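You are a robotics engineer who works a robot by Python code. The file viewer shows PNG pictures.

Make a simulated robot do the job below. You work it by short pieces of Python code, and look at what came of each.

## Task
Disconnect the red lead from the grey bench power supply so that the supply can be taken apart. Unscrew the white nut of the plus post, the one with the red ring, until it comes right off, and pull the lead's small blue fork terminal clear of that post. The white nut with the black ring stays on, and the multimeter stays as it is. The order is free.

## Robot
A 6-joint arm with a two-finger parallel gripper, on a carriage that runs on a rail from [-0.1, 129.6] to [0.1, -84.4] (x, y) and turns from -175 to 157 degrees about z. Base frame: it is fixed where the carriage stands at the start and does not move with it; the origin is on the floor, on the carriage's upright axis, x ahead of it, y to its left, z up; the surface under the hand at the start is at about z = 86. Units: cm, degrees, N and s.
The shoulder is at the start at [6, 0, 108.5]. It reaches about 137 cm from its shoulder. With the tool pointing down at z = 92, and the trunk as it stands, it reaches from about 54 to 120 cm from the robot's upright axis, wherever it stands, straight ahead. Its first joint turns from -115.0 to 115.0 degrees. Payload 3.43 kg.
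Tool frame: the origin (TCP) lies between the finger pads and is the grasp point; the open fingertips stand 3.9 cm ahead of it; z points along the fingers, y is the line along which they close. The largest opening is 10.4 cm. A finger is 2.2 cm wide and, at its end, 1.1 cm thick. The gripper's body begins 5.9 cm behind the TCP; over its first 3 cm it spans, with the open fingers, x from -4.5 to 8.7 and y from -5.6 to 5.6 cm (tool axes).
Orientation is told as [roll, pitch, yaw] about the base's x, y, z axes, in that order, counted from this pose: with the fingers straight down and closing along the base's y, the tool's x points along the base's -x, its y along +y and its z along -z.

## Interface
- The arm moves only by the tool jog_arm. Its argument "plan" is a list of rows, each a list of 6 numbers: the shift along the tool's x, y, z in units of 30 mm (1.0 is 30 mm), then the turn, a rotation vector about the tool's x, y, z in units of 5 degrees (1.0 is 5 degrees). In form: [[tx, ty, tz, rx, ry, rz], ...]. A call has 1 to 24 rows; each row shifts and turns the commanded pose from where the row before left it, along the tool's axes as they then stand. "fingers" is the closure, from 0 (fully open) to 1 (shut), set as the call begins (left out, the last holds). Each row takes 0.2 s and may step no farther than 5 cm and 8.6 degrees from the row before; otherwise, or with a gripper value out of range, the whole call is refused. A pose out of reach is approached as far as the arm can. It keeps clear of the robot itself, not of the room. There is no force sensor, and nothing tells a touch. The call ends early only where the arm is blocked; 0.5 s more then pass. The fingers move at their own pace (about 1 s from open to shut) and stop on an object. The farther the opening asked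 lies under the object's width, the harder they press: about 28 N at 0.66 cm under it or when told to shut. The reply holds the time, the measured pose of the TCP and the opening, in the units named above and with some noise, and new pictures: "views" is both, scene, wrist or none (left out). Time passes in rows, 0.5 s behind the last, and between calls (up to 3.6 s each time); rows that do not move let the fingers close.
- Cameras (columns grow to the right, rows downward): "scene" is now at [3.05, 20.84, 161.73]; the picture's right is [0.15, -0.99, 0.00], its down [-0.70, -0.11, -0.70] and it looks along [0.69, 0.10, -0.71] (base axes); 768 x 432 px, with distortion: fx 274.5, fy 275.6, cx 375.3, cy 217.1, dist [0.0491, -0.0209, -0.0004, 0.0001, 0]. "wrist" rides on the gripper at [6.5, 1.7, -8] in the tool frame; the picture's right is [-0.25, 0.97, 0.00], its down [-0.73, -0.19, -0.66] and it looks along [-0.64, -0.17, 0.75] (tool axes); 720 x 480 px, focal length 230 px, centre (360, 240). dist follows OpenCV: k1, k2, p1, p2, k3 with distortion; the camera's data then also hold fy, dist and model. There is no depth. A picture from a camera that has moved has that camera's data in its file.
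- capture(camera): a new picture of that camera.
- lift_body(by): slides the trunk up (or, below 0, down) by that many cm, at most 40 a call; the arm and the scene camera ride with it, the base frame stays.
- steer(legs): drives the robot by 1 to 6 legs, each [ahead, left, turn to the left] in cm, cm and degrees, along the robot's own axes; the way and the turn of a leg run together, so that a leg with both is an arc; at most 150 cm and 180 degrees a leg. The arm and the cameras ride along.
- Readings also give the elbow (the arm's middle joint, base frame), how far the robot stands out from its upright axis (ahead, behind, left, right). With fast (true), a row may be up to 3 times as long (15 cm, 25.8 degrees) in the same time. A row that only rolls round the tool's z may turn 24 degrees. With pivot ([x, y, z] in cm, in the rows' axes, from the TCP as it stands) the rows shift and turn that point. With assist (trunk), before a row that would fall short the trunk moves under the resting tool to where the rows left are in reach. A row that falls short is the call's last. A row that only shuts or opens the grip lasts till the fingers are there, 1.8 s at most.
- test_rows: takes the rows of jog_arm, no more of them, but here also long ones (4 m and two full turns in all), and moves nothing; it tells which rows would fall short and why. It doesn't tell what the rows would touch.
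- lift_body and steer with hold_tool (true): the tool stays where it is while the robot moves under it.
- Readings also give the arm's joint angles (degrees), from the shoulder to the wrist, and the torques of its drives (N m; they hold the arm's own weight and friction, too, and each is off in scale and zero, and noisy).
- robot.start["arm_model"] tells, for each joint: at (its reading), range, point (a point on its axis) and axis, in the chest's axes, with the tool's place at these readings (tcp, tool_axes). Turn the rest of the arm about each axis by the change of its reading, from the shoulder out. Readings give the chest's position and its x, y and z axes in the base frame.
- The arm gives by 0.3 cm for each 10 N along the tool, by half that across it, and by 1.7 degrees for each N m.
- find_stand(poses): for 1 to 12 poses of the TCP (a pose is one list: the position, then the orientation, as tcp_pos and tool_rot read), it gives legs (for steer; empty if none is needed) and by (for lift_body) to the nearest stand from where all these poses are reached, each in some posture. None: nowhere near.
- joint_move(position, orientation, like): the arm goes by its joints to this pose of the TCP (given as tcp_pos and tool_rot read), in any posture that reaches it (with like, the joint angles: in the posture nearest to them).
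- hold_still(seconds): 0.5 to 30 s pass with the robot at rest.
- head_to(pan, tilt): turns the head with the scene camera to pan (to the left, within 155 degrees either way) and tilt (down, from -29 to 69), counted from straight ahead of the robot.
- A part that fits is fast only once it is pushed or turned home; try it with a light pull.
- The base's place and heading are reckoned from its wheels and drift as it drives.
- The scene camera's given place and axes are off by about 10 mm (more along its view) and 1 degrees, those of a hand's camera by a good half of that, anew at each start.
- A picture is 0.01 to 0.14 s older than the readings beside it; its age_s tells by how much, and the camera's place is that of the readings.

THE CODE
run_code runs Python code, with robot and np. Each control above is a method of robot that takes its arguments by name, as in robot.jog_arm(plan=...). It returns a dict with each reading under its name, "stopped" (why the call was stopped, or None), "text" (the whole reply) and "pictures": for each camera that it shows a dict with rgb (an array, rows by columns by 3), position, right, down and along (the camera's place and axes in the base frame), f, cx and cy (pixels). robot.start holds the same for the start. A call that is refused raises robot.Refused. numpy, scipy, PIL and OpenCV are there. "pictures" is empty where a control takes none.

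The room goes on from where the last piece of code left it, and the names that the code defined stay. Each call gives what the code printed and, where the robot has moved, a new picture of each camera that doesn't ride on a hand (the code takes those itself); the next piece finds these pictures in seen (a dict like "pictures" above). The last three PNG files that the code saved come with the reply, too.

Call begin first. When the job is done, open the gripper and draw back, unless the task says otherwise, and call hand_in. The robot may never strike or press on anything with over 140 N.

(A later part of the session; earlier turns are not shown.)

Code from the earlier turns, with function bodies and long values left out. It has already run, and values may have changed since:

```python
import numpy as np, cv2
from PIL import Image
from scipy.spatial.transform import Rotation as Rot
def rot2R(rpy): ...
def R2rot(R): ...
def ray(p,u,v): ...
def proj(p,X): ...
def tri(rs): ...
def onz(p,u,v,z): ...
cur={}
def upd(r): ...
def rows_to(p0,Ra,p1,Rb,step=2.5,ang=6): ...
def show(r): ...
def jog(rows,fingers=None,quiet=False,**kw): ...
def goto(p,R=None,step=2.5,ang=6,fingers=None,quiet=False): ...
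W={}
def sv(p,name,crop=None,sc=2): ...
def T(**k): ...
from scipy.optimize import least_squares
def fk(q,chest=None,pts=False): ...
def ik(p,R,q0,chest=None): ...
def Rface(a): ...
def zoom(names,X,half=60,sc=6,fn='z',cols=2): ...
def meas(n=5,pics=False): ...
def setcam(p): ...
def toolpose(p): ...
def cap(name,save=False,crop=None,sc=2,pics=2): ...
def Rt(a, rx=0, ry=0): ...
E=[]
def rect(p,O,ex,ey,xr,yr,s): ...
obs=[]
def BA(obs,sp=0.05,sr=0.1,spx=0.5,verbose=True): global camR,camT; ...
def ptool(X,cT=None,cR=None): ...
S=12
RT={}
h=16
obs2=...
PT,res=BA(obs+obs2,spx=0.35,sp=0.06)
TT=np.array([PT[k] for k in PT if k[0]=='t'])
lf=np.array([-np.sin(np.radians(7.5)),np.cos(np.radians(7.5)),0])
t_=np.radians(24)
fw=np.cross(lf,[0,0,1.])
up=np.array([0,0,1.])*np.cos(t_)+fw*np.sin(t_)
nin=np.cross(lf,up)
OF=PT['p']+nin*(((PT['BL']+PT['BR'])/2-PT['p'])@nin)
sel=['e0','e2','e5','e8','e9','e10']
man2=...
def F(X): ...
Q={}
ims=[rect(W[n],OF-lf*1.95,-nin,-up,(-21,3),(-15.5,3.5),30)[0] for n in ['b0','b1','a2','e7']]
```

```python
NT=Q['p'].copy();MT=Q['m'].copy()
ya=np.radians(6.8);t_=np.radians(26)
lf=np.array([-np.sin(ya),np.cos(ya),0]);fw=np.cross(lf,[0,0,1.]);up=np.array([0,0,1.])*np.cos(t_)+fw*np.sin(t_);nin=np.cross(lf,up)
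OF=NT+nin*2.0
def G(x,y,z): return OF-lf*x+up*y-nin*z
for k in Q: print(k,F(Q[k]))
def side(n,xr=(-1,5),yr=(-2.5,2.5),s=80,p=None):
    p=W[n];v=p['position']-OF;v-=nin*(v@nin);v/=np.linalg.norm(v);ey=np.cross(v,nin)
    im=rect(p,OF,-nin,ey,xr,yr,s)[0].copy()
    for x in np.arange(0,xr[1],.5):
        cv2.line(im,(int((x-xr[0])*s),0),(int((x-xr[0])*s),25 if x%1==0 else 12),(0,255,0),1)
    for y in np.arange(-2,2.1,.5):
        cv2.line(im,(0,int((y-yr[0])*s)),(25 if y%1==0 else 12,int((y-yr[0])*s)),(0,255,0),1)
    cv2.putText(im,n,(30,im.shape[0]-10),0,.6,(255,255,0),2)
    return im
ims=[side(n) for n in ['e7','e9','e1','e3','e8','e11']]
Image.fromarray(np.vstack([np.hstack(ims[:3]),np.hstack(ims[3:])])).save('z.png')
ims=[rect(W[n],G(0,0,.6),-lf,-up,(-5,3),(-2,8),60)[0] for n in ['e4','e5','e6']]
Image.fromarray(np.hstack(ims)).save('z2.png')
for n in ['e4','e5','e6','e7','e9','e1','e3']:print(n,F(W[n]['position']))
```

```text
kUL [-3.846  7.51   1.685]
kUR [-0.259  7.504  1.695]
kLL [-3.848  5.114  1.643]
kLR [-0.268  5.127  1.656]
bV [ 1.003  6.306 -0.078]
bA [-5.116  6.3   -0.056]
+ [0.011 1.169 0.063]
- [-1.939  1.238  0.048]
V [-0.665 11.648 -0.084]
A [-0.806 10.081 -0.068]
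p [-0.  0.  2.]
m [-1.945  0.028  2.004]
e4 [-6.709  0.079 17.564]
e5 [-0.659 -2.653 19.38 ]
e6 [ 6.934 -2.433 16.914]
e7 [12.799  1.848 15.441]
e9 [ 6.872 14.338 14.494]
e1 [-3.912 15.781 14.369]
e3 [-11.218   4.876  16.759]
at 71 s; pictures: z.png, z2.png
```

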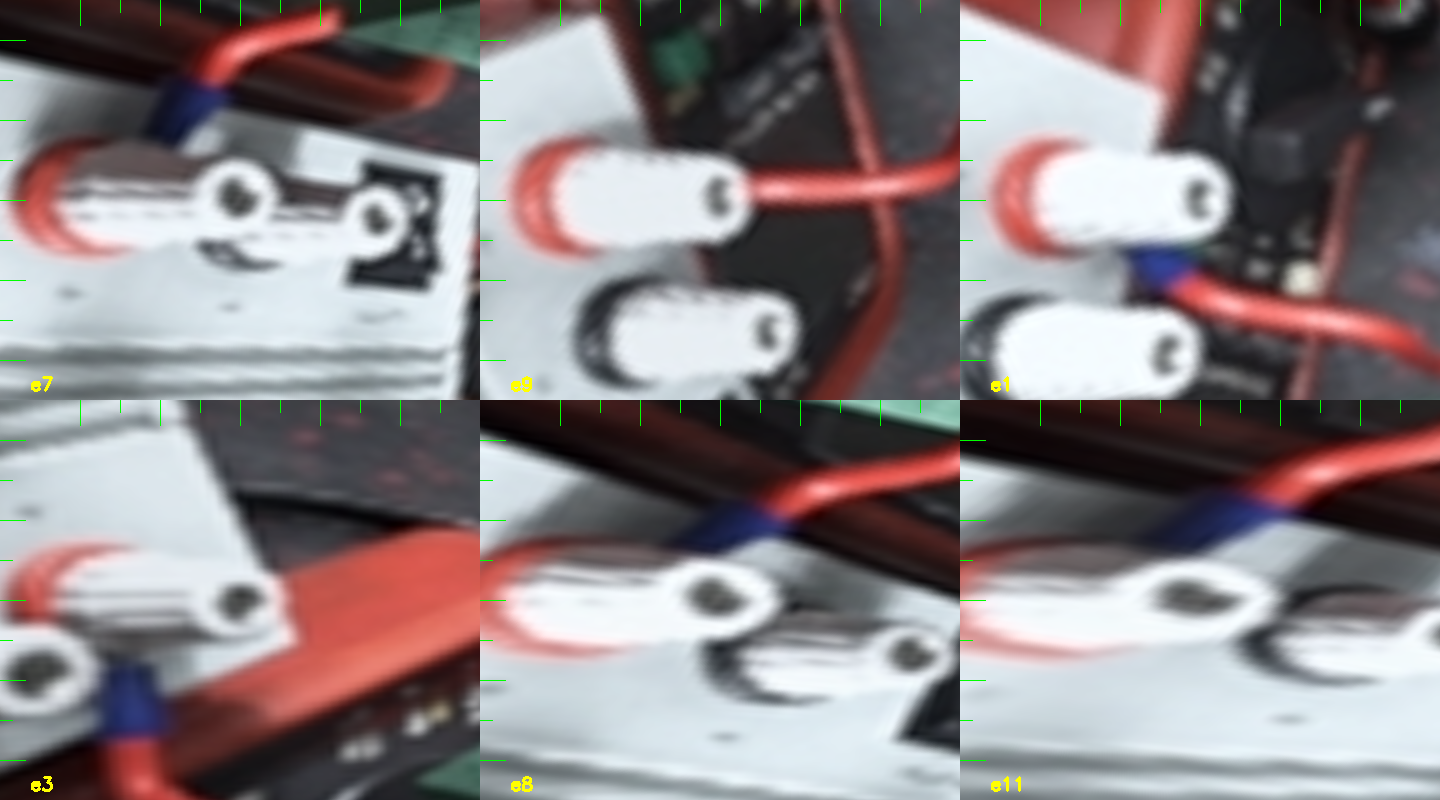

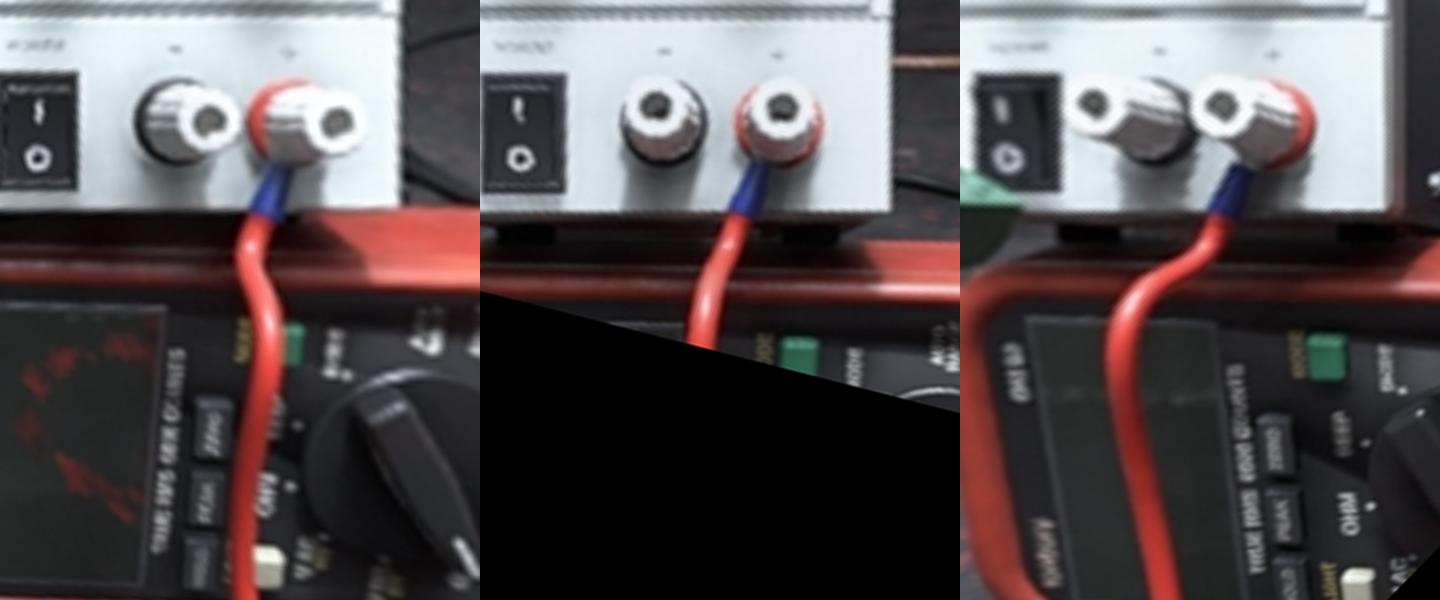

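```python
cmd={'p':cur['p'].copy(),'R':cur['R'].copy()}
def mv(p=None,R=None,step=1.5,ang=6,fingers=None,quiet=True,pad=0):
    p=cmd['p'] if p is None else np.array(p,float);R=cmd['R'] if R is None else R
    rows=rows_to(cmd['p'],cmd['R'],p,R,step,ang)+[[0]*6]*pad
    r=jog(rows,fingers,quiet)
    cmd['p']=p.copy();cmd['R']=R.copy()
    if r['stopped']: print(r['text']);raise RuntimeError('stopped')
    return r
def gp(g): return float(np.clip(1-g/10.4,0,1))
def tip(z,x=0,y=0): return G(x,y,z+3.9)
mv(tip(7,0,1),Rface(0),fingers=gp(2.0),pad=3)
mv(tip(3.2),Rface(0),step=1)
for i,a in enumerate([0,24,-24,-60]):
    mv(R=Rface(a));p=cap('f%d'%i);print(a,p['gap'],F(p['tcp']),F(p['tcp_r']),np.degrees(Rot.from_matrix(Rface(a).T@p['R']).as_rotvec()),proj(p,NT),ptool([0,0,5.1]))
zoom(['f0','f1','f2','f3'],NT,half=45,sc=7);sv(W['f0'],'w')
```

```text
0 2.01 [0.002 0.079 6.958] [ 0.06  -0.037  7.123] [-0.175 -0.078  0.113] [367.047 194.279] [365.606 193.013]
24 2.01 [0.011 0.017 6.991] [ 0.041 -0.068  7.094] [-0.04  -0.206 -0.001] [366.326 194.065] [365.606 193.013]
-24 2.01 [-0.026  0.021  6.968] [ 0.032 -0.063  7.084] [-0.006  0.054  0.121] [366.538 194.25 ] [365.606 193.013]
-60 2.01 [0.04  0.076 6.95 ] [-0.125 -0.085  7.131] [-0.192  0.195  0.282] [366.332 195.915] [365.606 193.013]
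f0 origin 322 149
f1 origin 321 149
f2 origin 322 149
f3 origin 321 151
at 83 s; pictures: scene, z.png, w.png
```

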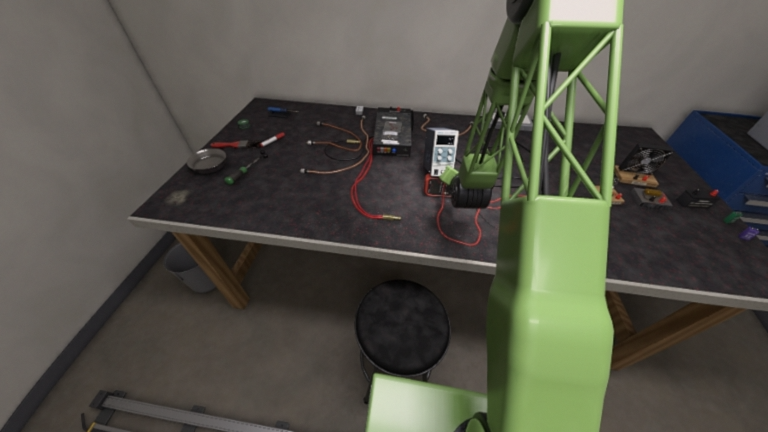

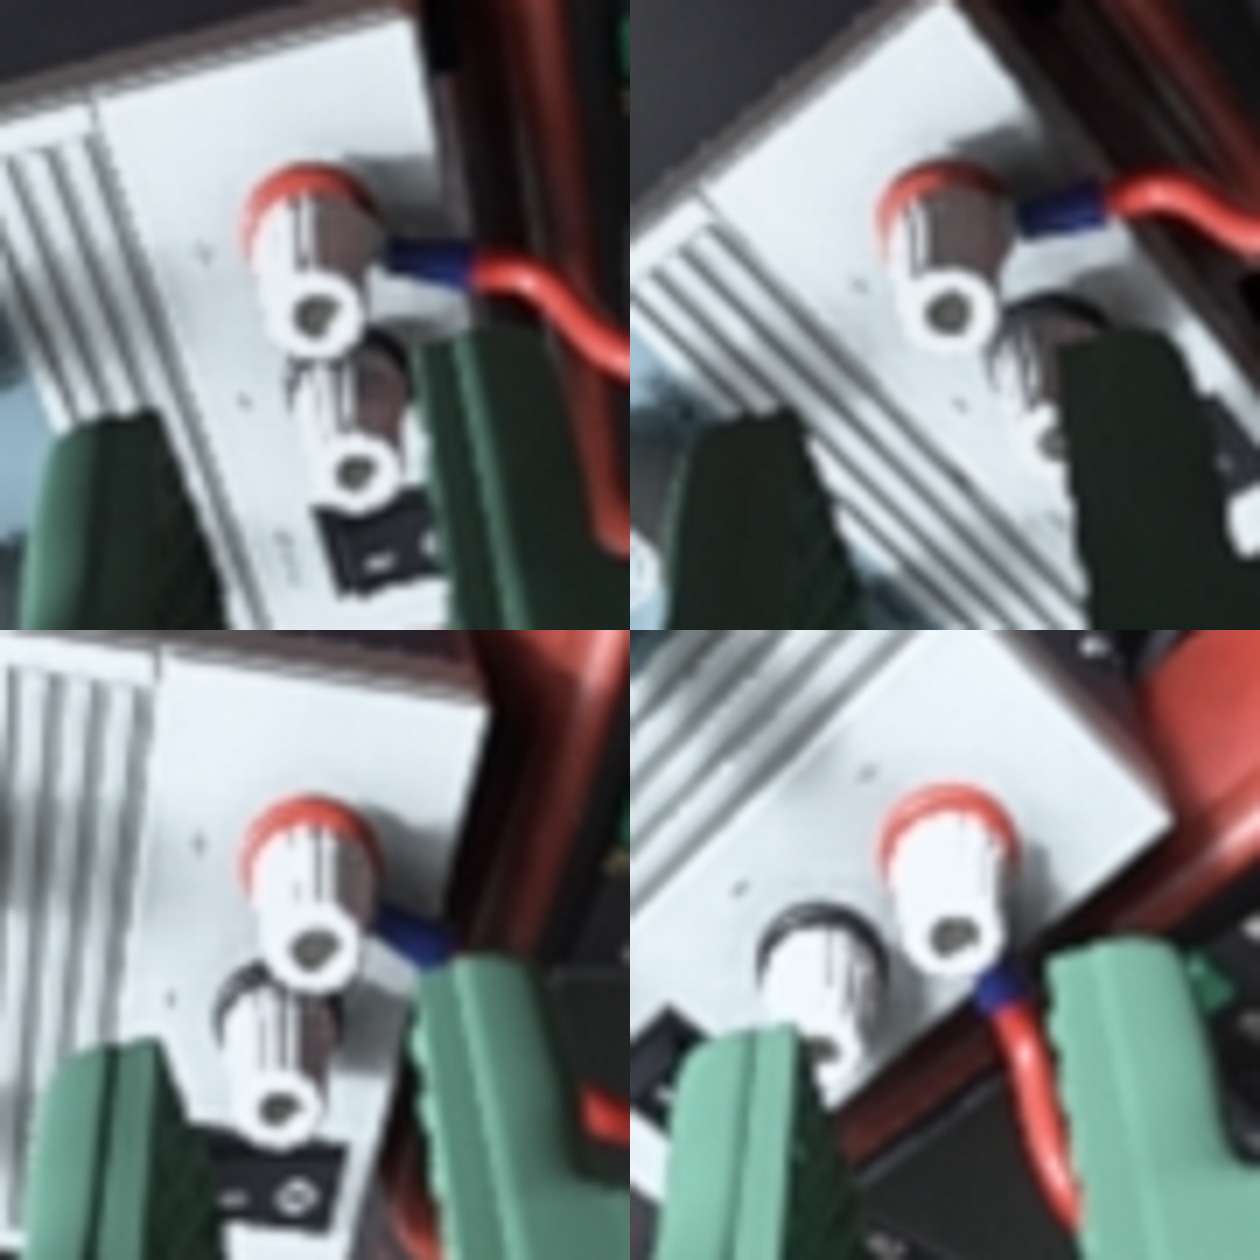

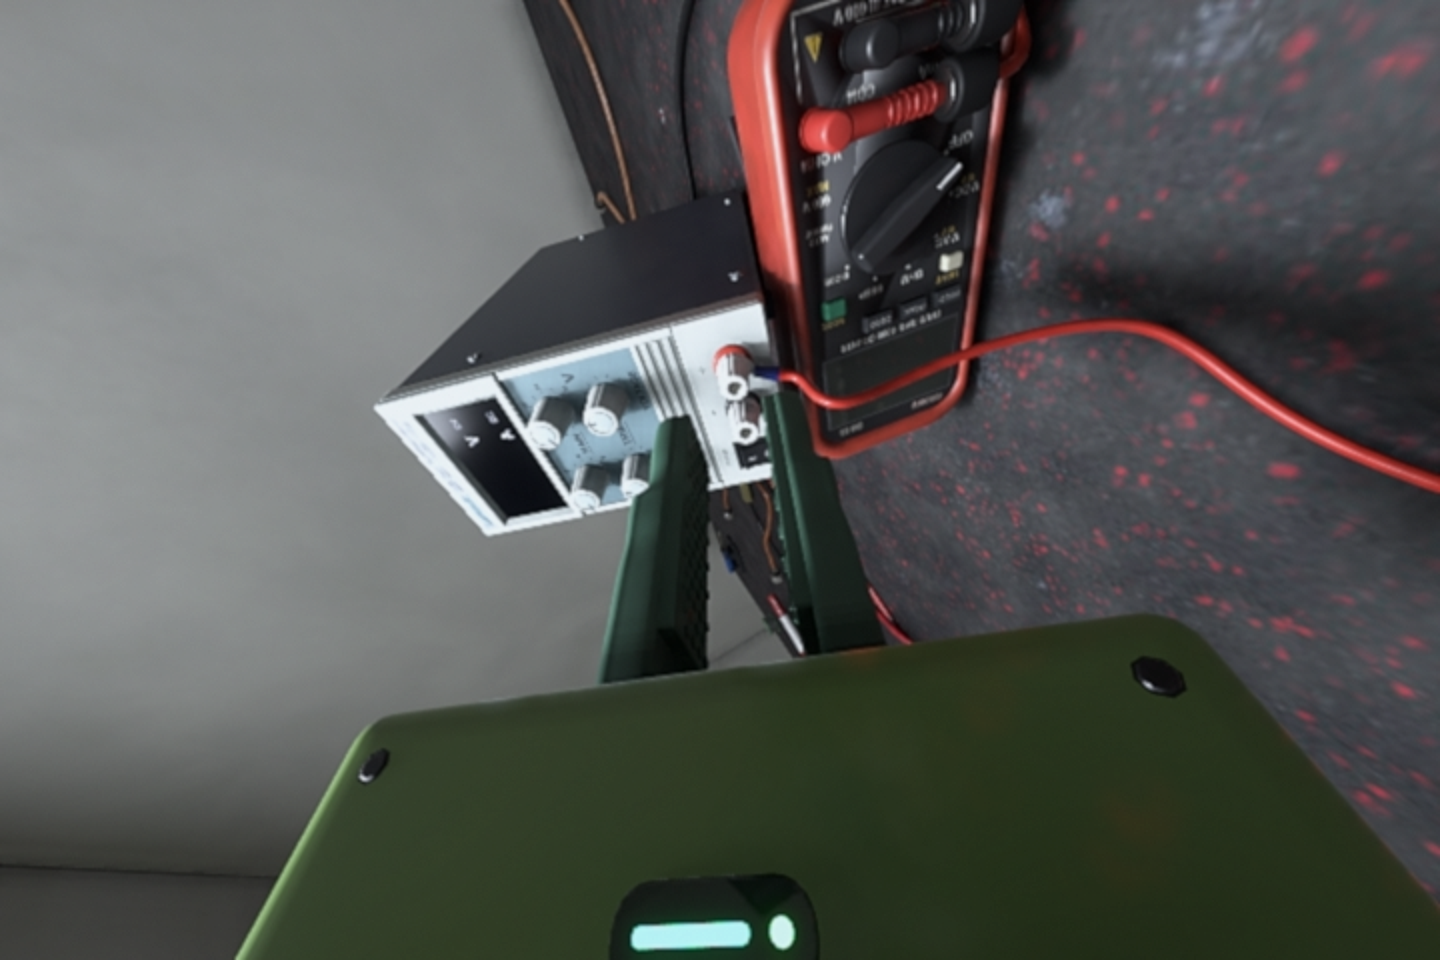

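```python
mv(R=Rface(0))
off=np.array([0,0,0.])
mv(tip(2.2),step=.5,fingers=gp(1.9));cap('g_')
mv(tip(1.3),step=.3);cap('g0')
mv(R=Rface(-22),ang=4);cap('gm')
mv(R=Rface(22),ang=4);cap('gp')
for n in['g_','g0','gm','gp']:
    p=W[n];print(n,p['gap'],F(p['tcp']),F(p['tcp_r']),p['tq'])
print(ptool([0,0,3.2]))
zoom(['g_','g0','gm','gp'],NT,half=40,sc=8)
```

```text
g_ 2.01 [-0.003  0.08   5.936] [-0.177 -0.024  5.955] [-1.13, -50.5, -2.43, -1.36, -0.14, -1.09, -0.36]
g0 2.01 [0.006 0.1   4.992] [-0.088 -0.02   5.218] [-1.01, -51.39, -2.44, -1.22, -0.14, -1.06, -0.38]
gm 2.01 [-0.07   0.038  5.057] [-0.109 -0.023  5.225] [-1.04, -50.82, -2.74, -1.72, -0.14, -1.11, -0.38]
gp 2.01 [-0.035 -0.025  5.049] [-0.111  0.017  5.166] [-1.02, -51.05, -2.56, -1.43, -0.09, -1.02, -0.36]
[366.41  208.129]
g_ origin 328 162
g0 origin 328 170
gm origin 328 169
gp origin 326 170
at 95 s; pictures: scene, z.png
```

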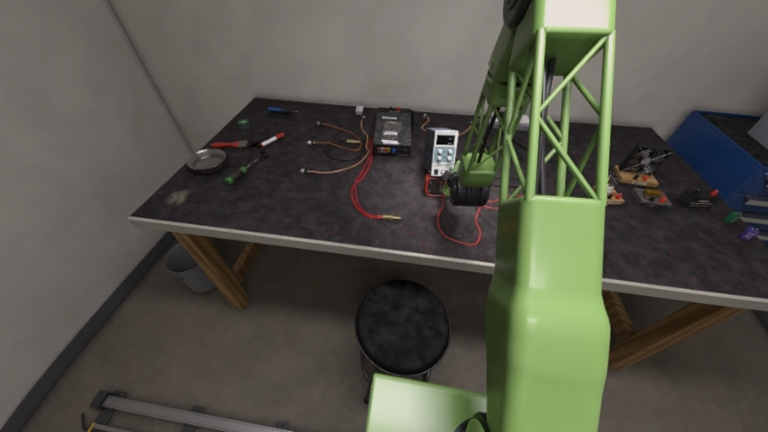

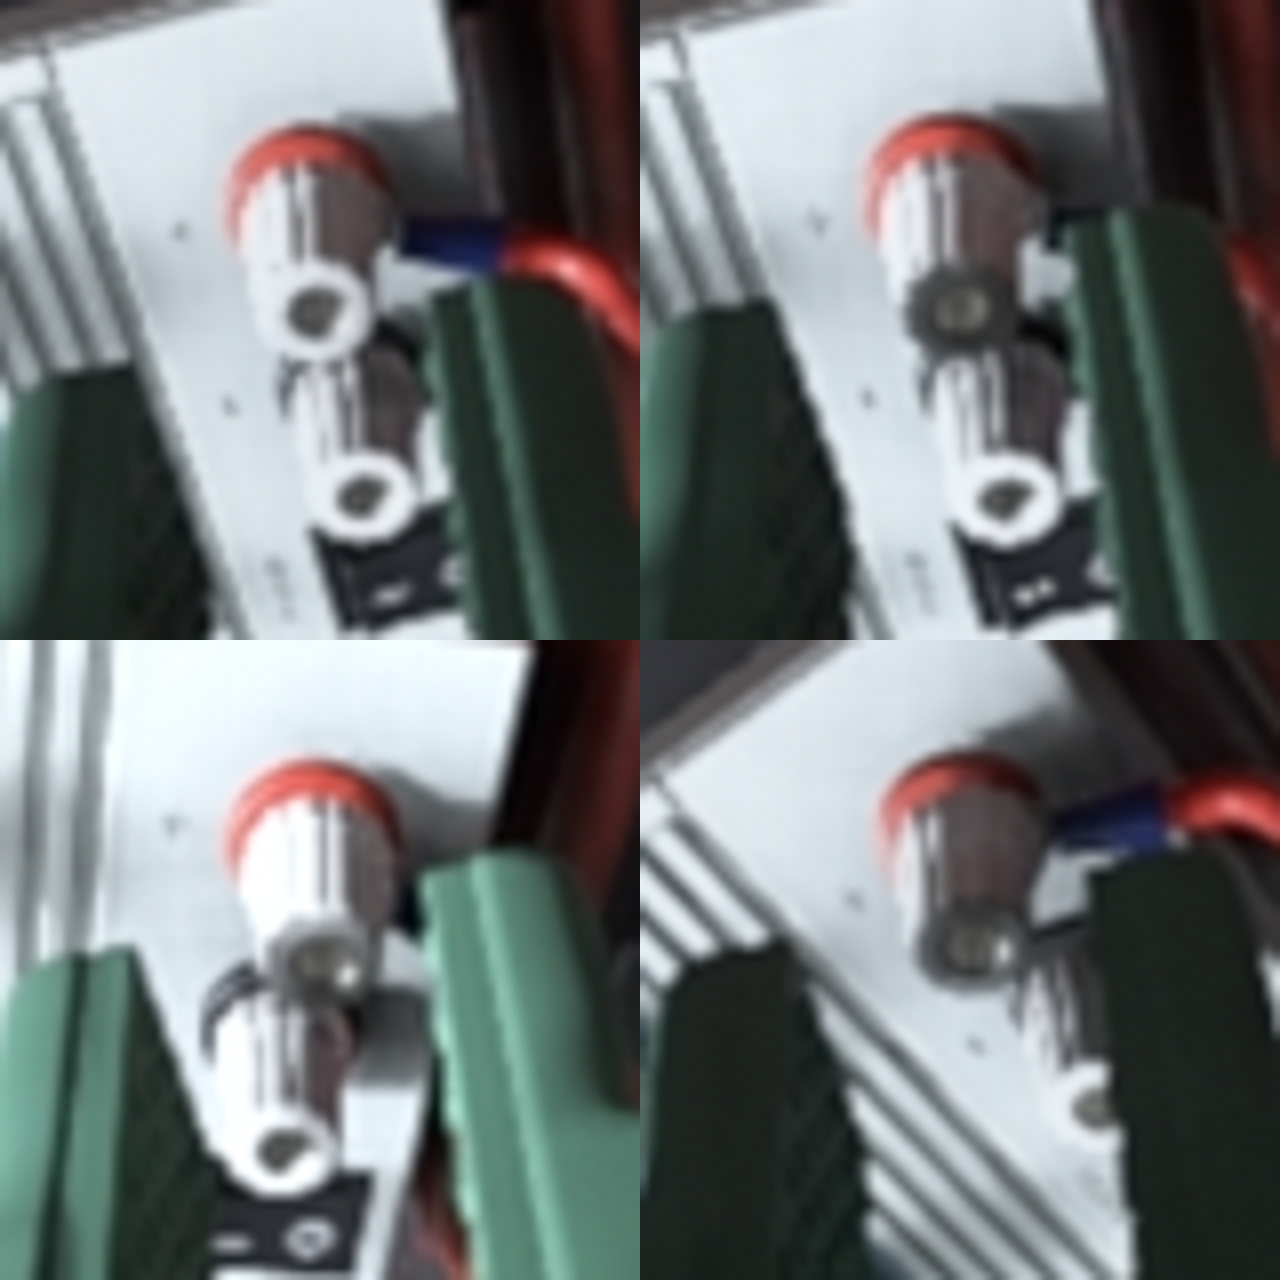

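```python
for y in(-1,1):print(ptool([1.0,y,3.9]))
print('ring',ptool([0,0,4.95]))
def gmask():
    m=np.zeros((480,720),np.uint8)
    cv2.fillPoly(m,[np.array([[100,480],[175,350],[285,335],[300,235],[318,200],[346,198],[356,235],[372,232],[370,188],[410,182],[430,230],[455,305],[600,295],[720,440],[720,480]])],1)
    return m
GM=gmask()
def cast(p,u,v):
    o,d=ray(p,u,v);of=F(o);df=F(o+d)-of
    lo=np.array([-6.05,-1.55,-22]);hi=np.array([1.95,14.3,0.0])
    t1=(lo-of)/df;t2=(hi-of)/df;tn=np.minimum(t1,t2).max();tf=np.maximum(t1,t2).min()
    if tn<tf and tn>0:
        X=o+d*tn;f=F(X)
        if np.hypot(f[0],f[1])<1.3 or (f[1]<0.8 and f[0]<0.9 and f[2]>-.1): return None,None
        return 's',X
    if d[2]<0:
        X=o+d*(86.1-o[2])/d[2]
        if X[0]<81 and X[0]>58: return 't',X
        if -6<X[1]<14 and 84<X[0]<110:
            t=(85.5-o[0])/d[0];return 'm',o+d*t
    return None,None
def prep(p):
    g=p['rgb'].astype(np.float32).mean(2);g=np.log(g+25)
    g=cv2.GaussianBlur(g,(0,0),.7)-cv2.GaussianBlur(g,(0,0),5)
    return np.clip(128+g*160,0,255).astype(np.uint8)
REF={}
def mkref(n):
    p=W[n];g=prep(p);rgb=p['rgb'].astype(int)
    red=(rgb[...,0]-rgb[...,1]>60).astype(np.uint8);nl,lab,st,_=cv2.connectedComponentsWithStats(red)
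    big=np.isin(lab,[i for i in range(1,nl) if st[i,4]>250]).astype(np.uint8)
    m=1-cv2.dilate(GM,np.ones((15,15)));m[:10]=0;m[:,-10:]=0
    bigd=cv2.dilate(big,np.ones((17,17)))
    pts=cv2.goodFeaturesToTrack(g,500,0.01,7,mask=m,blockSize=5)[:,0];out=[]
    for u,v in pts:
        k,X=cast(p,u,v)
        if k and not(k!='s' and bigd[int(v),int(u)]): out.append((k,u,v,X))
    REF[n]=(g,out);return {k:sum(o[0]==k for o in out) for k in 'smt'}
def track(n,p,ret=False):
    # displacement of the fingertip centre (face axes, mm) relative to supply / meter / table, against reference n
    g0,out=REF[n];g=prep(p);r=W[n]
    P=np.array([[o[1],o[2]] for o in out],np.float32)
    P1,st,er=cv2.calcOpticalFlowPyrLK(g0,g,P[:,None],None,winSize=(13,13),maxLevel=2,criteria=(3,50,.001));P1=P1[:,0]
    res={}
    M=np.c_[r['right'],r['down'],r['along']];C=r['position'];piv=G(0,0,1.5)
    for k in 'smt':
        I=[i for i,o in enumerate(out) if o[0]==k and st[i]]
        if len(I)<6: res[k]=np.full(6,np.nan);continue
        X=np.array([out[i][3] for i in I])
        def f(x):
            Xr=Rot.from_rotvec(np.radians(x[3:])).inv().apply(X-piv-x[:3])+piv
            d=(Xr-C)@M;return np.r_[((229.9*d[:,:2]/d[:,2:]+[359.5,239.5]-P1[I])/.1).ravel(),x[3:]/1.0]
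        s=least_squares(f,np.zeros(6),loss='cauchy',f_scale=1.5)
        A=np.c_[-lf,up,-nin];res[k]=np.r_[s.x[:3]@A*10,s.x[3:]@A]
    return res
def ptr(n,p,lab=''):
    r=track(n,p);print(lab,'gap',p['gap'],' '.join(k+str(np.round(v,2)) for k,v in r.items()));return r
for n in['gp','gm','g0']:print(mkref(n))
im=W['gp']['rgb'].copy();im[GM>0]//=2
for k,u,v,X in REF['gp'][1]: cv2.circle(im,(int(u),int(v)),2,{'s':(0,255,0),'m':(255,255,0),'t':(0,255,255)}[k],-1)
Image.fromarray(im).resize((1440,960)).save('z.png')
ptr('gp',cap('x'),'same')
mv(tip(1.4));ptr('gp',cap('x'),'+1mm')
mv(tip(1.5));ptr('gp',cap('x'),'+2mm')
mv(tip(1.3));ptr('gp',cap('x'),'0')
mv(tip(1.3,0,-.05));ptr('gp',cap('x'),'y-.5')
```

```text
[347.115 192.613]
[377.965 185.288]
ring [365.665 194.108]
{'s': 21, 'm': 87, 't': 17}
{'s': 74, 'm': 97, 't': 7}
{'s': 47, 'm': 91, 't': 19}
same gap 2.01 s[ 0.34  0.19 -0.33 -0.   -0.17 -0.06] m[ 0.27  0.08 -0.4  -0.05 -0.11 -0.  ] t[ 0.43  0.27  0.23  0.04 -0.13  0.06]
+1mm gap 2.01 s[ 0.26  0.43  0.21  0.06 -0.03 -0.1 ] m[ 0.27  0.27  0.16 -0.08 -0.08 -0.02] t[ 0.47  0.55  1.05  0.04 -0.14  0.07]
+2mm gap 2.01 s[ 0.24  0.93  1.44  0.09 -0.09 -0.12] m[ 0.32  0.66  1.3  -0.07  0.01 -0.04] t[ 0.42  0.93  2.28  0.05 -0.13  0.06]
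0 gap 2.01 s[ 0.34  0.23 -0.26 -0.   -0.12 -0.06] m[ 0.27  0.1  -0.37 -0.07 -0.1  -0.01] t[ 0.4   0.24  0.31  0.06 -0.12  0.04]
y-.5 gap 2.01 s[ 0.38  0.24 -0.24  0.   -0.08 -0.05] m[ 0.27  0.12 -0.36 -0.06 -0.1  -0.01] t[ 0.4   0.26  0.26  0.03 -0.12  0.04]
at 102 s; pictures: scene, z.png
```

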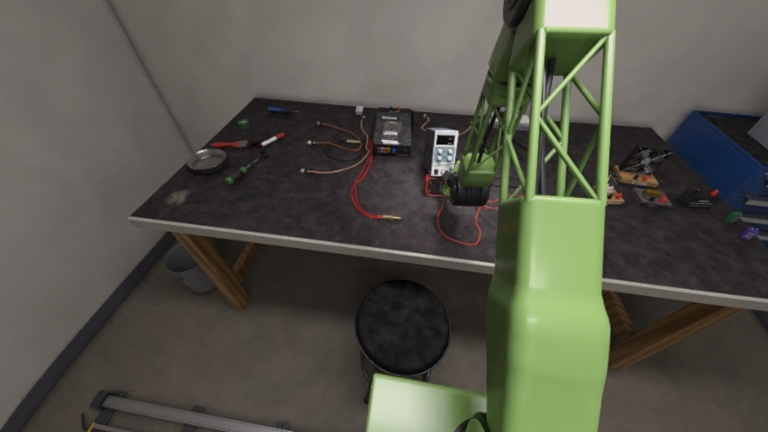

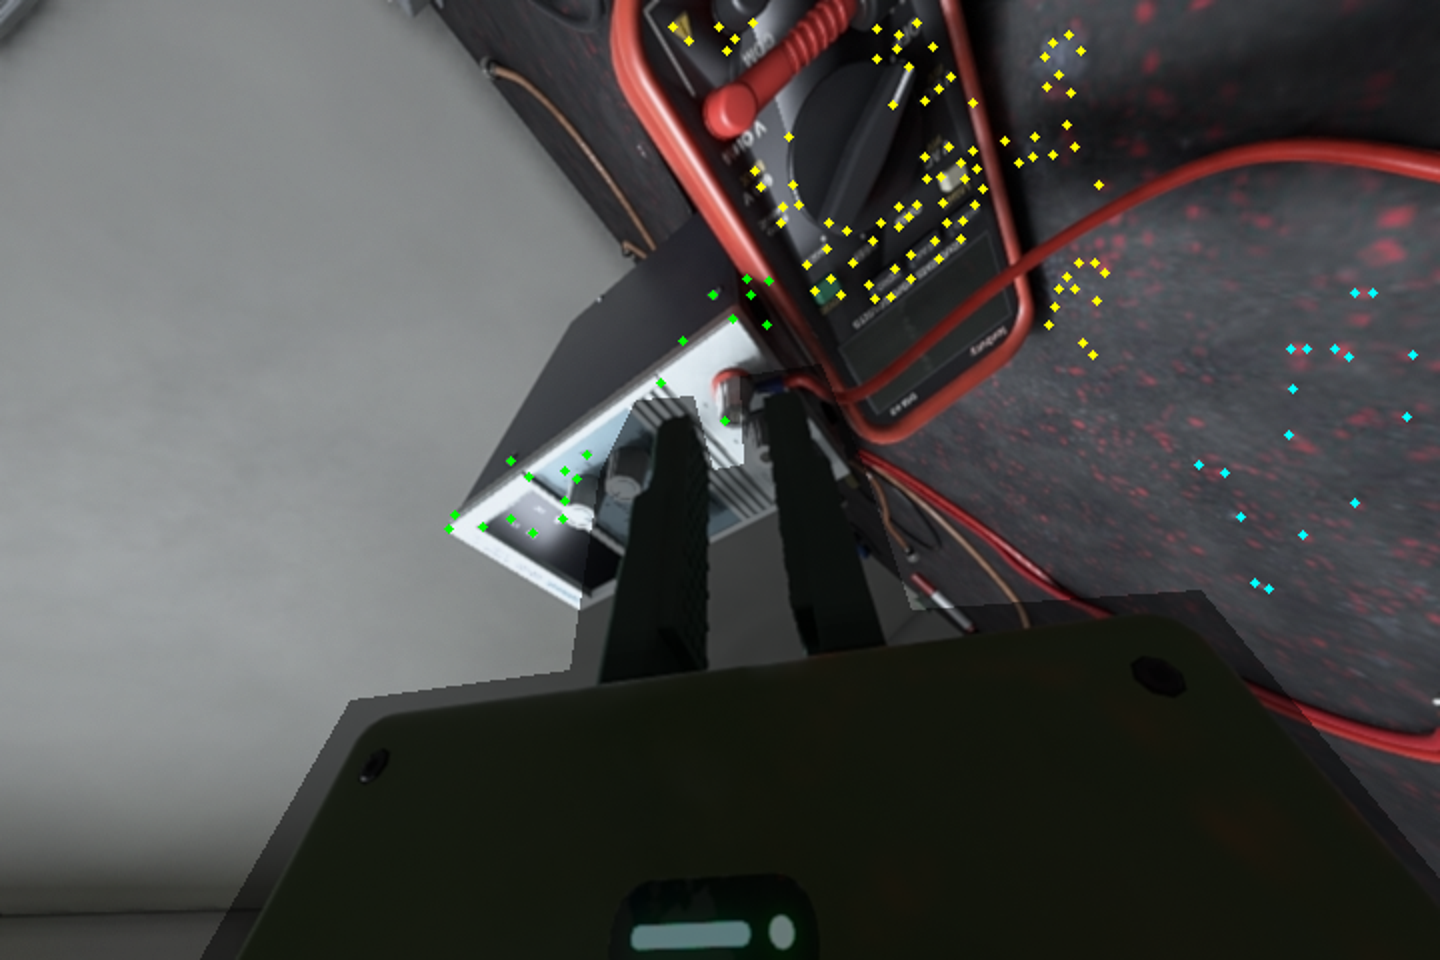

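```python
ims=[Image.fromarray((255*(W[n]['rgb']/255.)**.7).astype(np.uint8)).crop((180,150,600,370)).resize((1680,880),Image.BICUBIC) for n in['d0','c1','f3']]
for i,im in enumerate(ims): im.save('z%d.png'%i)
```

```text
at 102 s; pictures: z0.png, z1.png, z2.png
```

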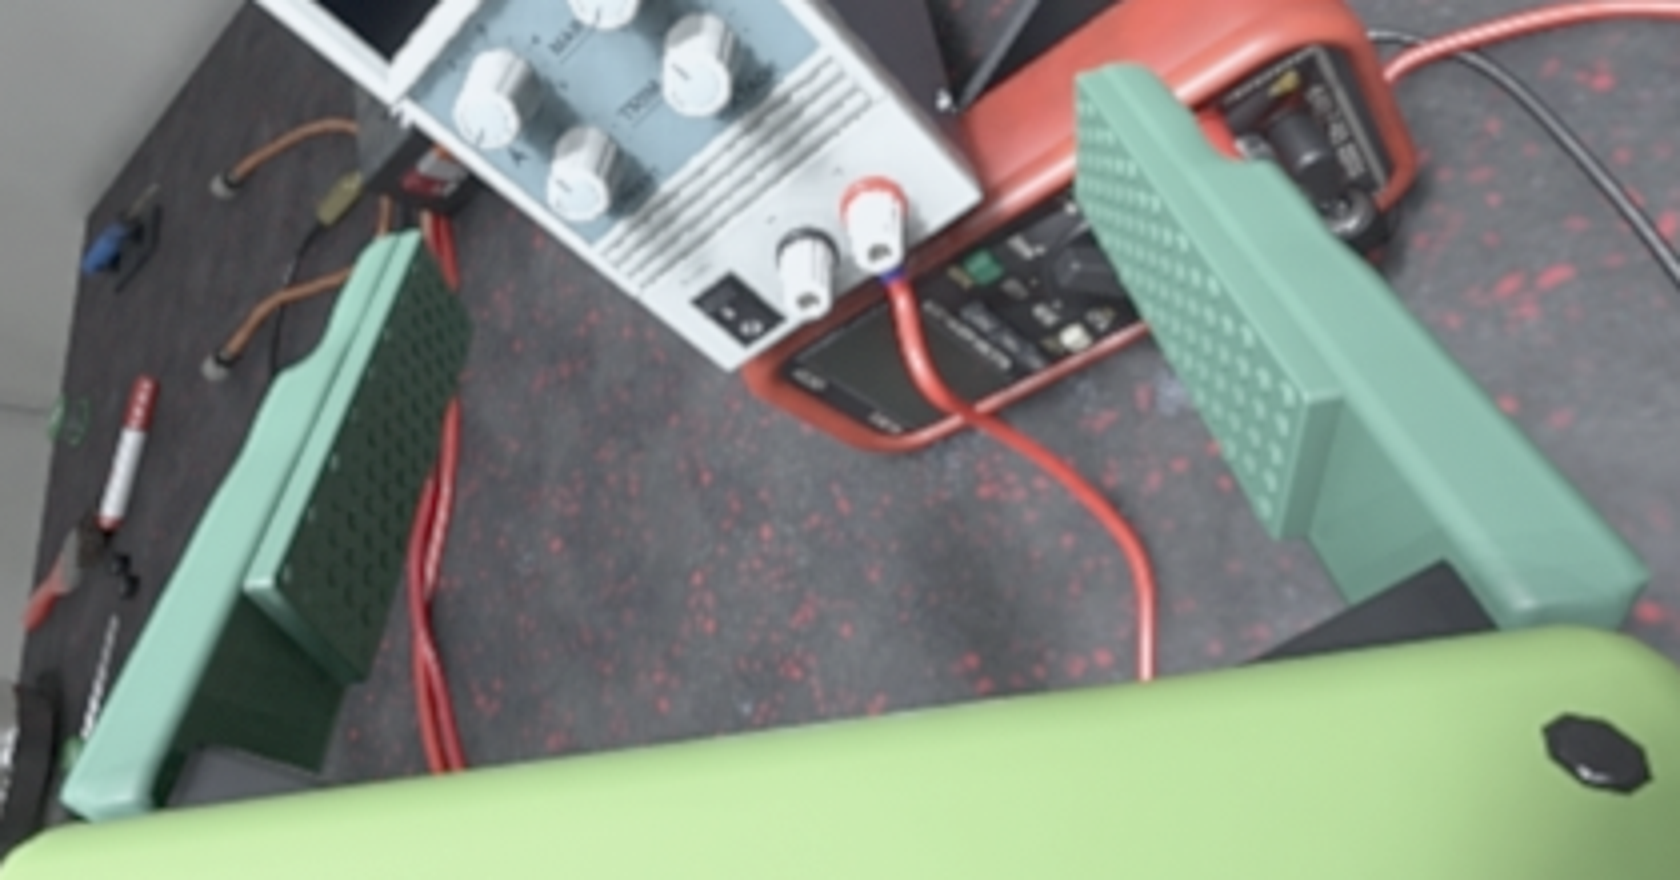

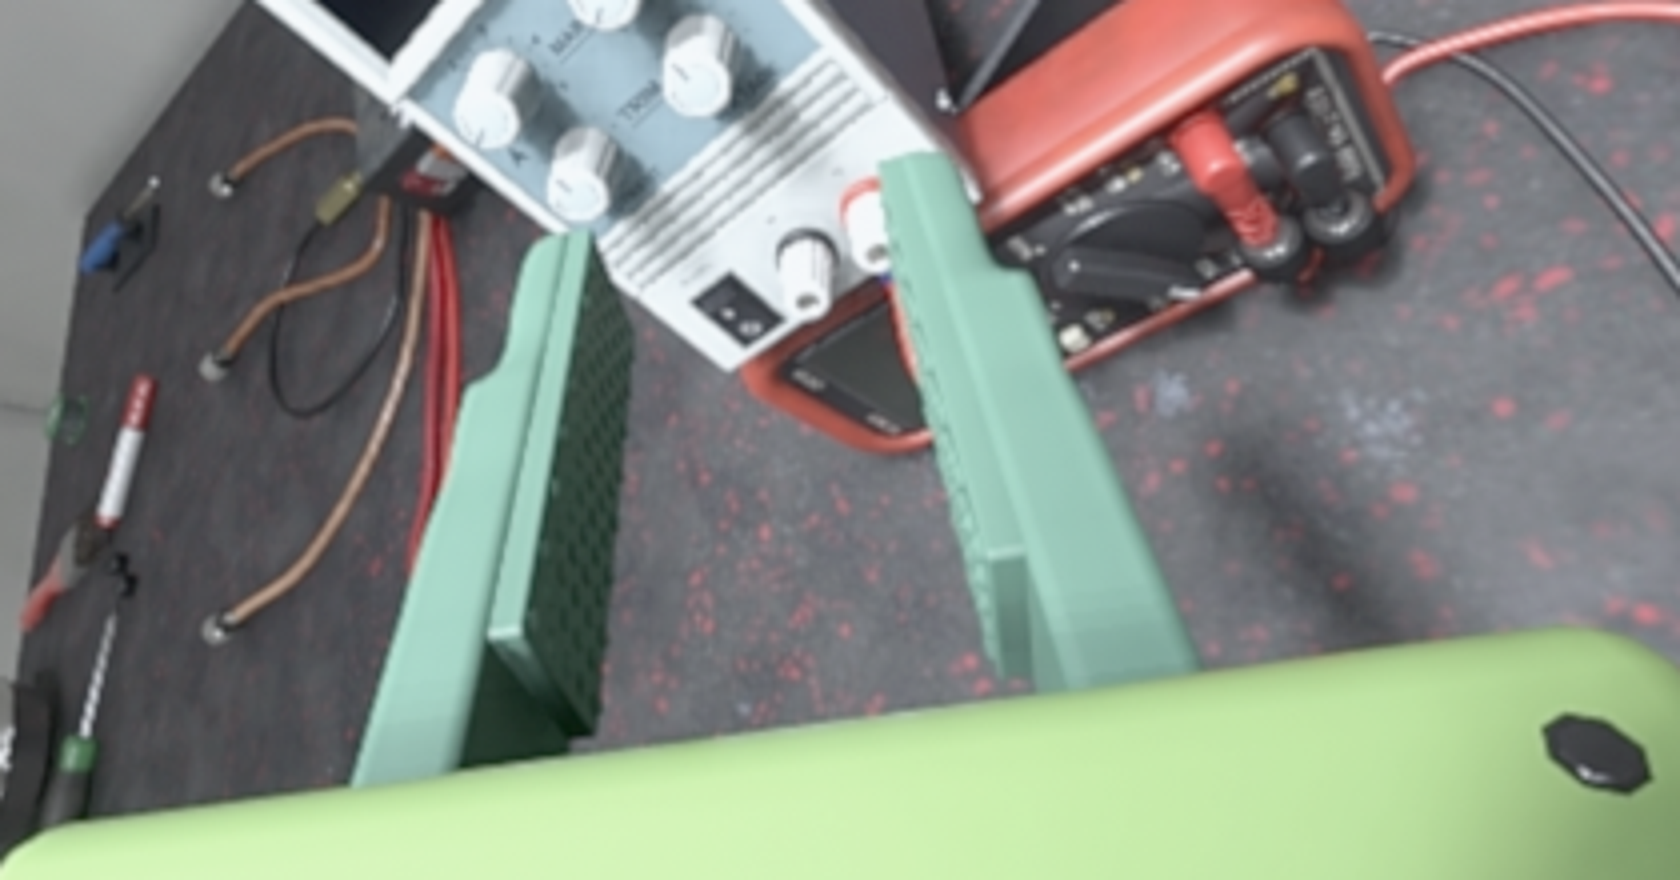

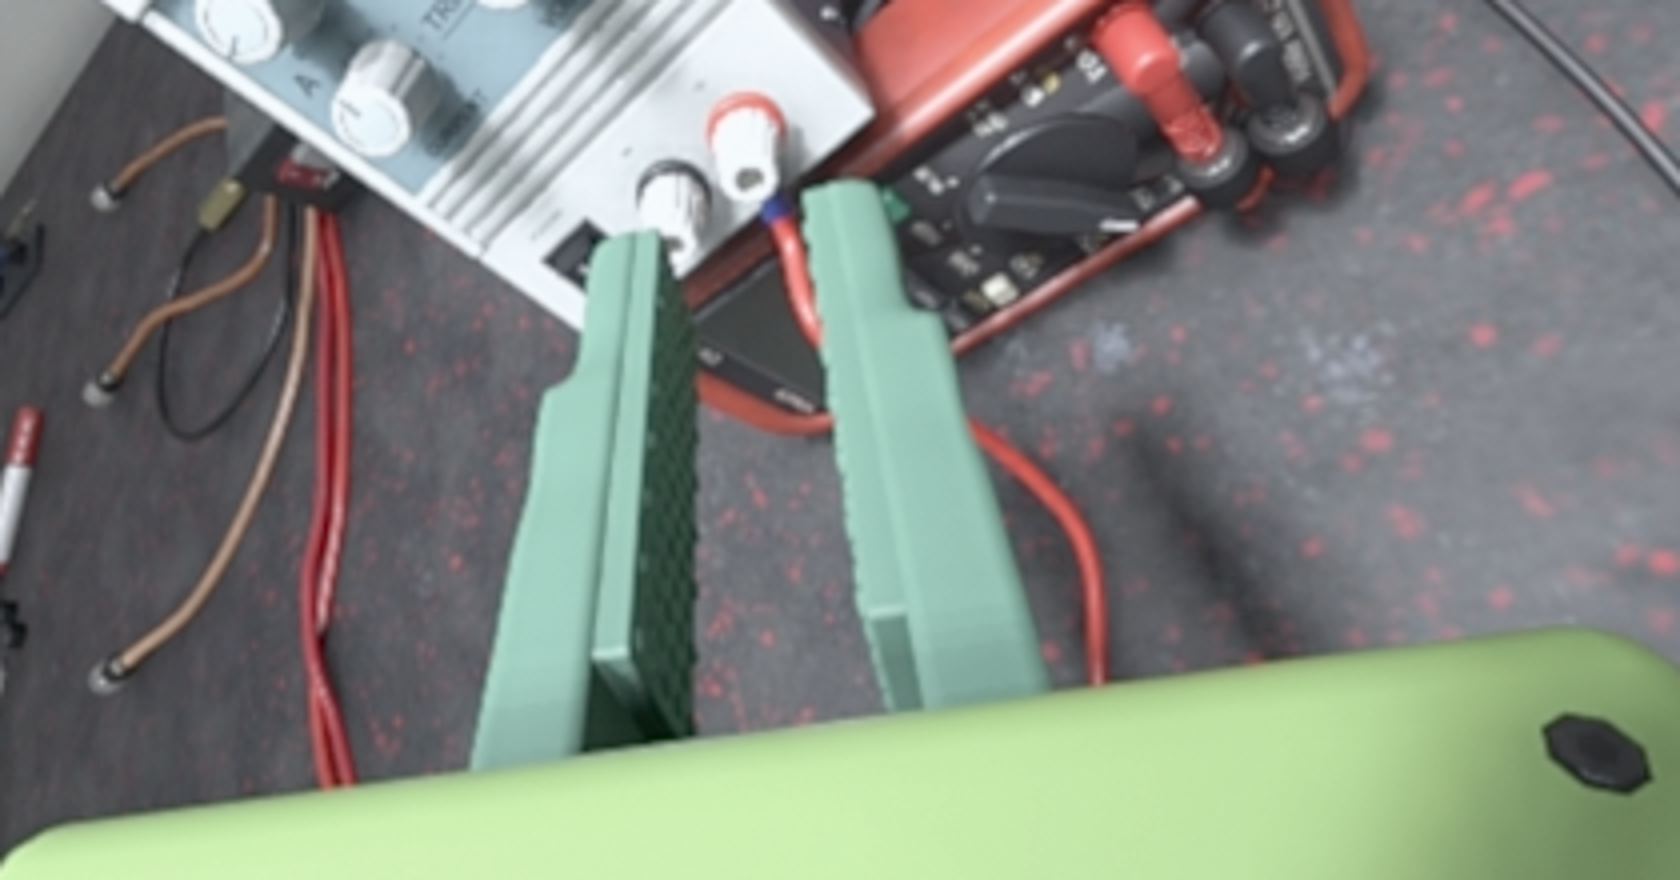

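```python
fo={10.35:{(1,-1,1):(420,230),(-1,-1,1):(472,320),(1,-1,0):(272,587),(-1,-1,0):(362,678),(1,1,1):(1077,76),(-1,1,1):(1077,190),(1,1,0):(1311,402),(-1,1,0):(1277,540)},
4.16:{(1,-1,1):(590,230),(1,-1,0):(523,631),(-1,-1,0):(592,735),(1,1,1):(880,162),(1,1,0):(992,555),(-1,1,0):(1002,680)},
2.01:{(1,-1,1):(658,231),(1,-1,0):(631,652),(1,1,1):(803,192),(1,1,0):(872,612)}}
def f(x):
    w,zt,zb,x0,y0,dg=x[:6];o=[]
    for j,(g,d) in enumerate(fo.items()):
        dz=[0,x[6],x[7]][j];dx=[0,x[8],x[9]][j]
        for (sx,sy,t),uv in d.items():
            o+=list(ptool([x0+dx+sx*w,y0+sy*(g+dg)/2,(zt if t else zb)+dz])-(np.array(uv)/4+[179.5,149.5]))
    return np.array(o)
s=least_squares(f,[1,3.9,-2,0,0,0,0,0,0,0]);print('w,zt,zb,x0,y0,dg,dz4,dz2,dx4,dx2',s.x,s.fun.std(),np.sqrt(np.diag(np.linalg.inv(s.jac.T@s.jac)))*s.fun.std())
```

```text
w,zt,zb,x0,y0,dg,dz4,dz2,dx4,dx2 [ 1.013  3.873 -3.113  0.013 -0.013  0.21  -1.09  -1.409 -0.037 -0.106] 0.5291185336185598 [0.011 0.056 0.021 0.029 0.01  0.03  0.028 0.036 0.036 0.045]
at 102 s; pictures: none, as the robot has not moved
```

```python
def tipz(g): return 3.9-0.175*(10.4-g)
def tip(z,x=0,y=0): return G(x,y,z+2.3)
X0,Y0=0.0,-0.04
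mv(tip(2.6,X0,Y0),Rface(0),ang=4);mv(tip(1.9,X0,Y0),step=.3);cap('g_')
mv(tip(1.45,X0,Y0),step=.2);cap('g0')
mv(R=Rface(-20),ang=4);cap('gm')
mv(R=Rface(20),ang=4);cap('gp')
for n in['g_','g0','gm','gp']:
    p=W[n];print(n,p['gap'],F(p['tcp']),F(p['tcp_r']),p['tq'])
print(ptool([0,0,1.75]),ptool([0,0,3.5]))
zoom(['g_','g0','gm','gp'],G(0,0,1.5),half=40,sc=8)
```

```text
g_ 2.01 [-0.001 -0.079  4.004] [-0.049 -0.15   4.23 ] [-1.04, -51.8, -2.72, -1.47, -0.08, -1.06, -0.38]
g0 2.01 [0.039 0.017 3.675] [-0.108 -0.056  3.786] [-1.11, -52.04, -2.68, -1.43, -0.09, -1.02, -0.34]
gm 2.01 [-0.023  0.018  3.638] [-0.127 -0.046  3.788] [-0.89, -52.31, -2.43, -1.86, -0.11, -1.05, -0.41]
gp 2.01 [-0.018  0.047  3.625] [-0.074 -0.125  3.723] [-0.87, -52.13, -2.63, -1.65, -0.13, -1.06, -0.37]
[367.139 221.83 ] [366.273 205.548]
g_ origin 326 175
g0 origin 328 178
gm origin 328 178
gp origin 328 178
at 113 s; pictures: scene, z.png
```

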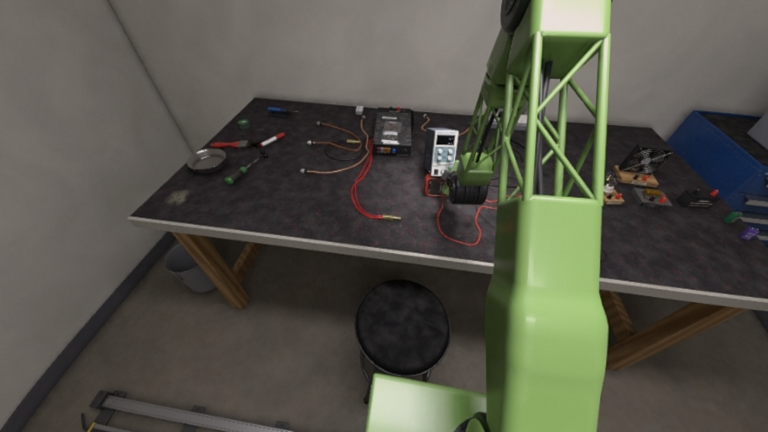

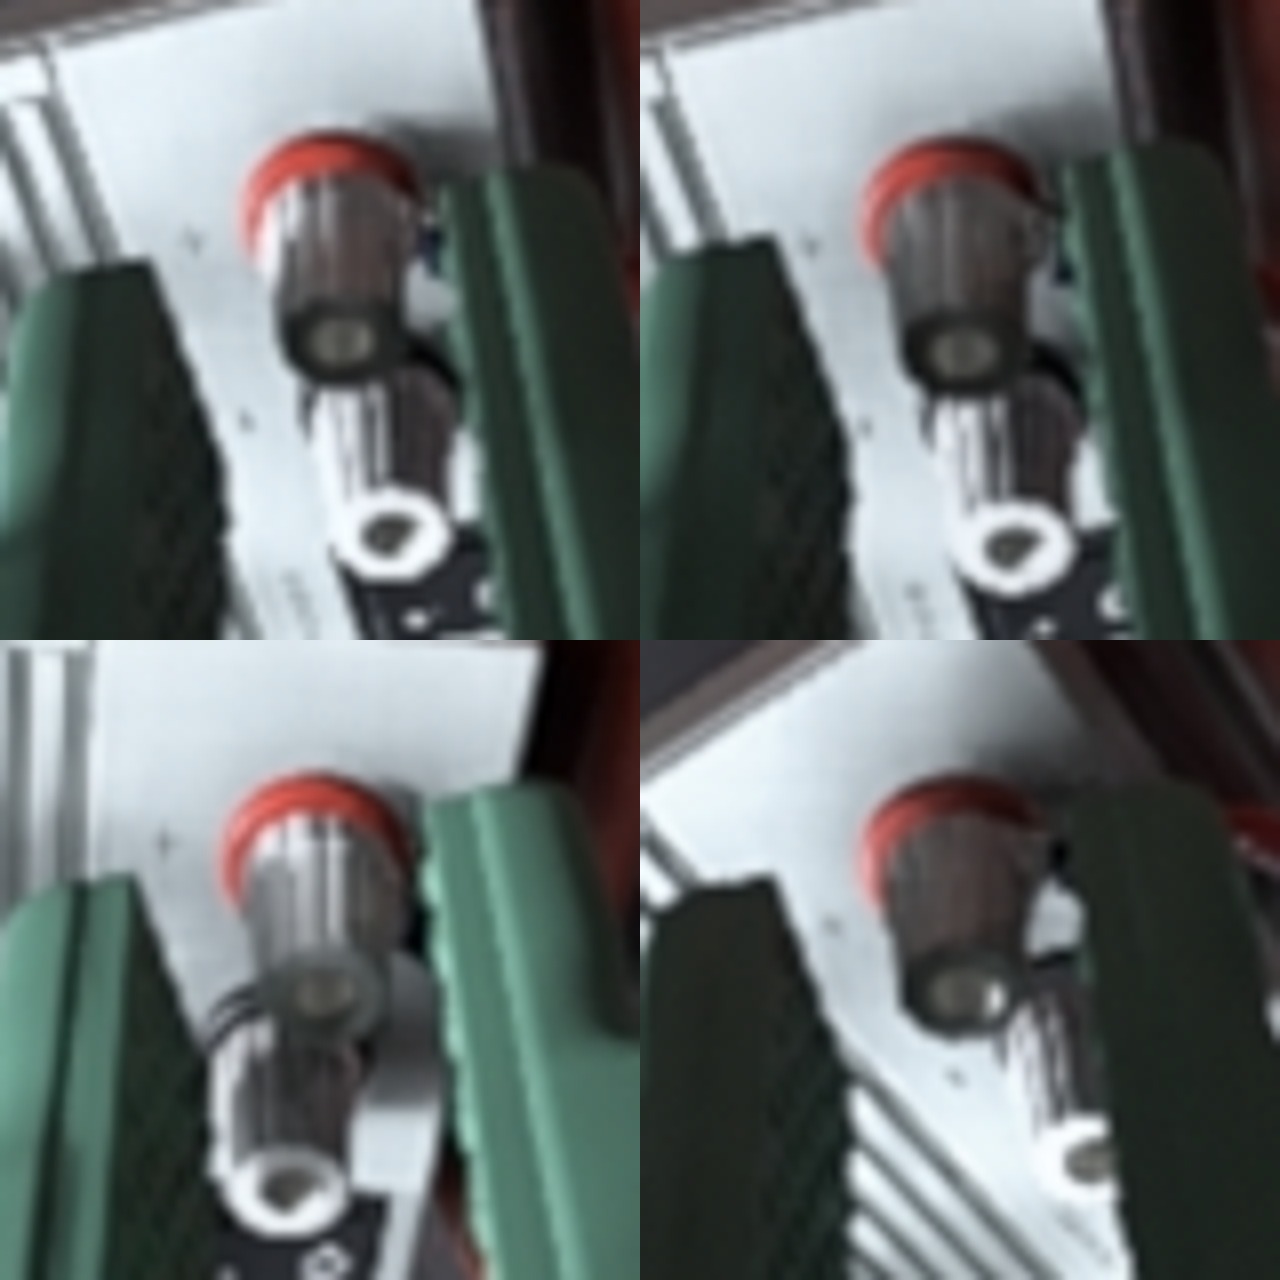

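```python
Y0=-0.10;ZT=1.35
mv(tip(ZT,X0,Y0),Rface(-20),ang=4);cap('gm',pics=3)
mv(R=Rface(20),ang=4);robot.hold_still(seconds=1.5);cap('gp',pics=3)
print(mkref('gm'),mkref('gp'))
for i,g in enumerate([1.4,1.05,0.7]):
    mv(fingers=gp(g),pad=2);p=cap('h%d'%i);ptr('gp',p,'cmd %.2f'%g);print(p['tq'])
zoom(['gp','h0','h1','h2'],G(0,0,1.5),half=40,sc=8)
```

```text
{'s': 74, 'm': 105, 't': 2} {'s': 24, 'm': 89, 't': 10}
cmd 1.40 gap 1.38 s[ 0.33  0.16 -0.3   0.01 -0.14 -0.06] m[ 0.23  0.09 -0.42 -0.07 -0.11 -0.02] t[ 0.37  0.22  0.05 -0.   -0.11  0.03]
[-1.34, -52.27, -2.55, -1.7, -0.08, -1.08, -0.31]
cmd 1.05 gap 1.11 s[ 0.43  0.48 -0.34  0.03 -0.18 -0.06] m[ 0.31  0.35 -0.51 -0.03 -0.13 -0.02] t[ 0.56  0.6   0.11  0.03 -0.15  0.06]
[-1.53, -51.04, -2.42, -0.69, -0.22, -0.72, -0.37]
cmd 0.70 gap 1.11 s[ 0.51  0.54 -0.54  0.06 -0.18 -0.01] m[ 0.31  0.44 -0.74 -0.03 -0.16 -0.01] t[ 0.52  0.6  -0.22  0.02 -0.14  0.06]
[-0.78, -52.19, -2.78, -1.18, -0.09, -0.92, -0.34]
gp origin 327 180
h0 origin 327 180
h1 origin 328 180
h2 origin 328 180
at 128 s; pictures: scene, z.png
```

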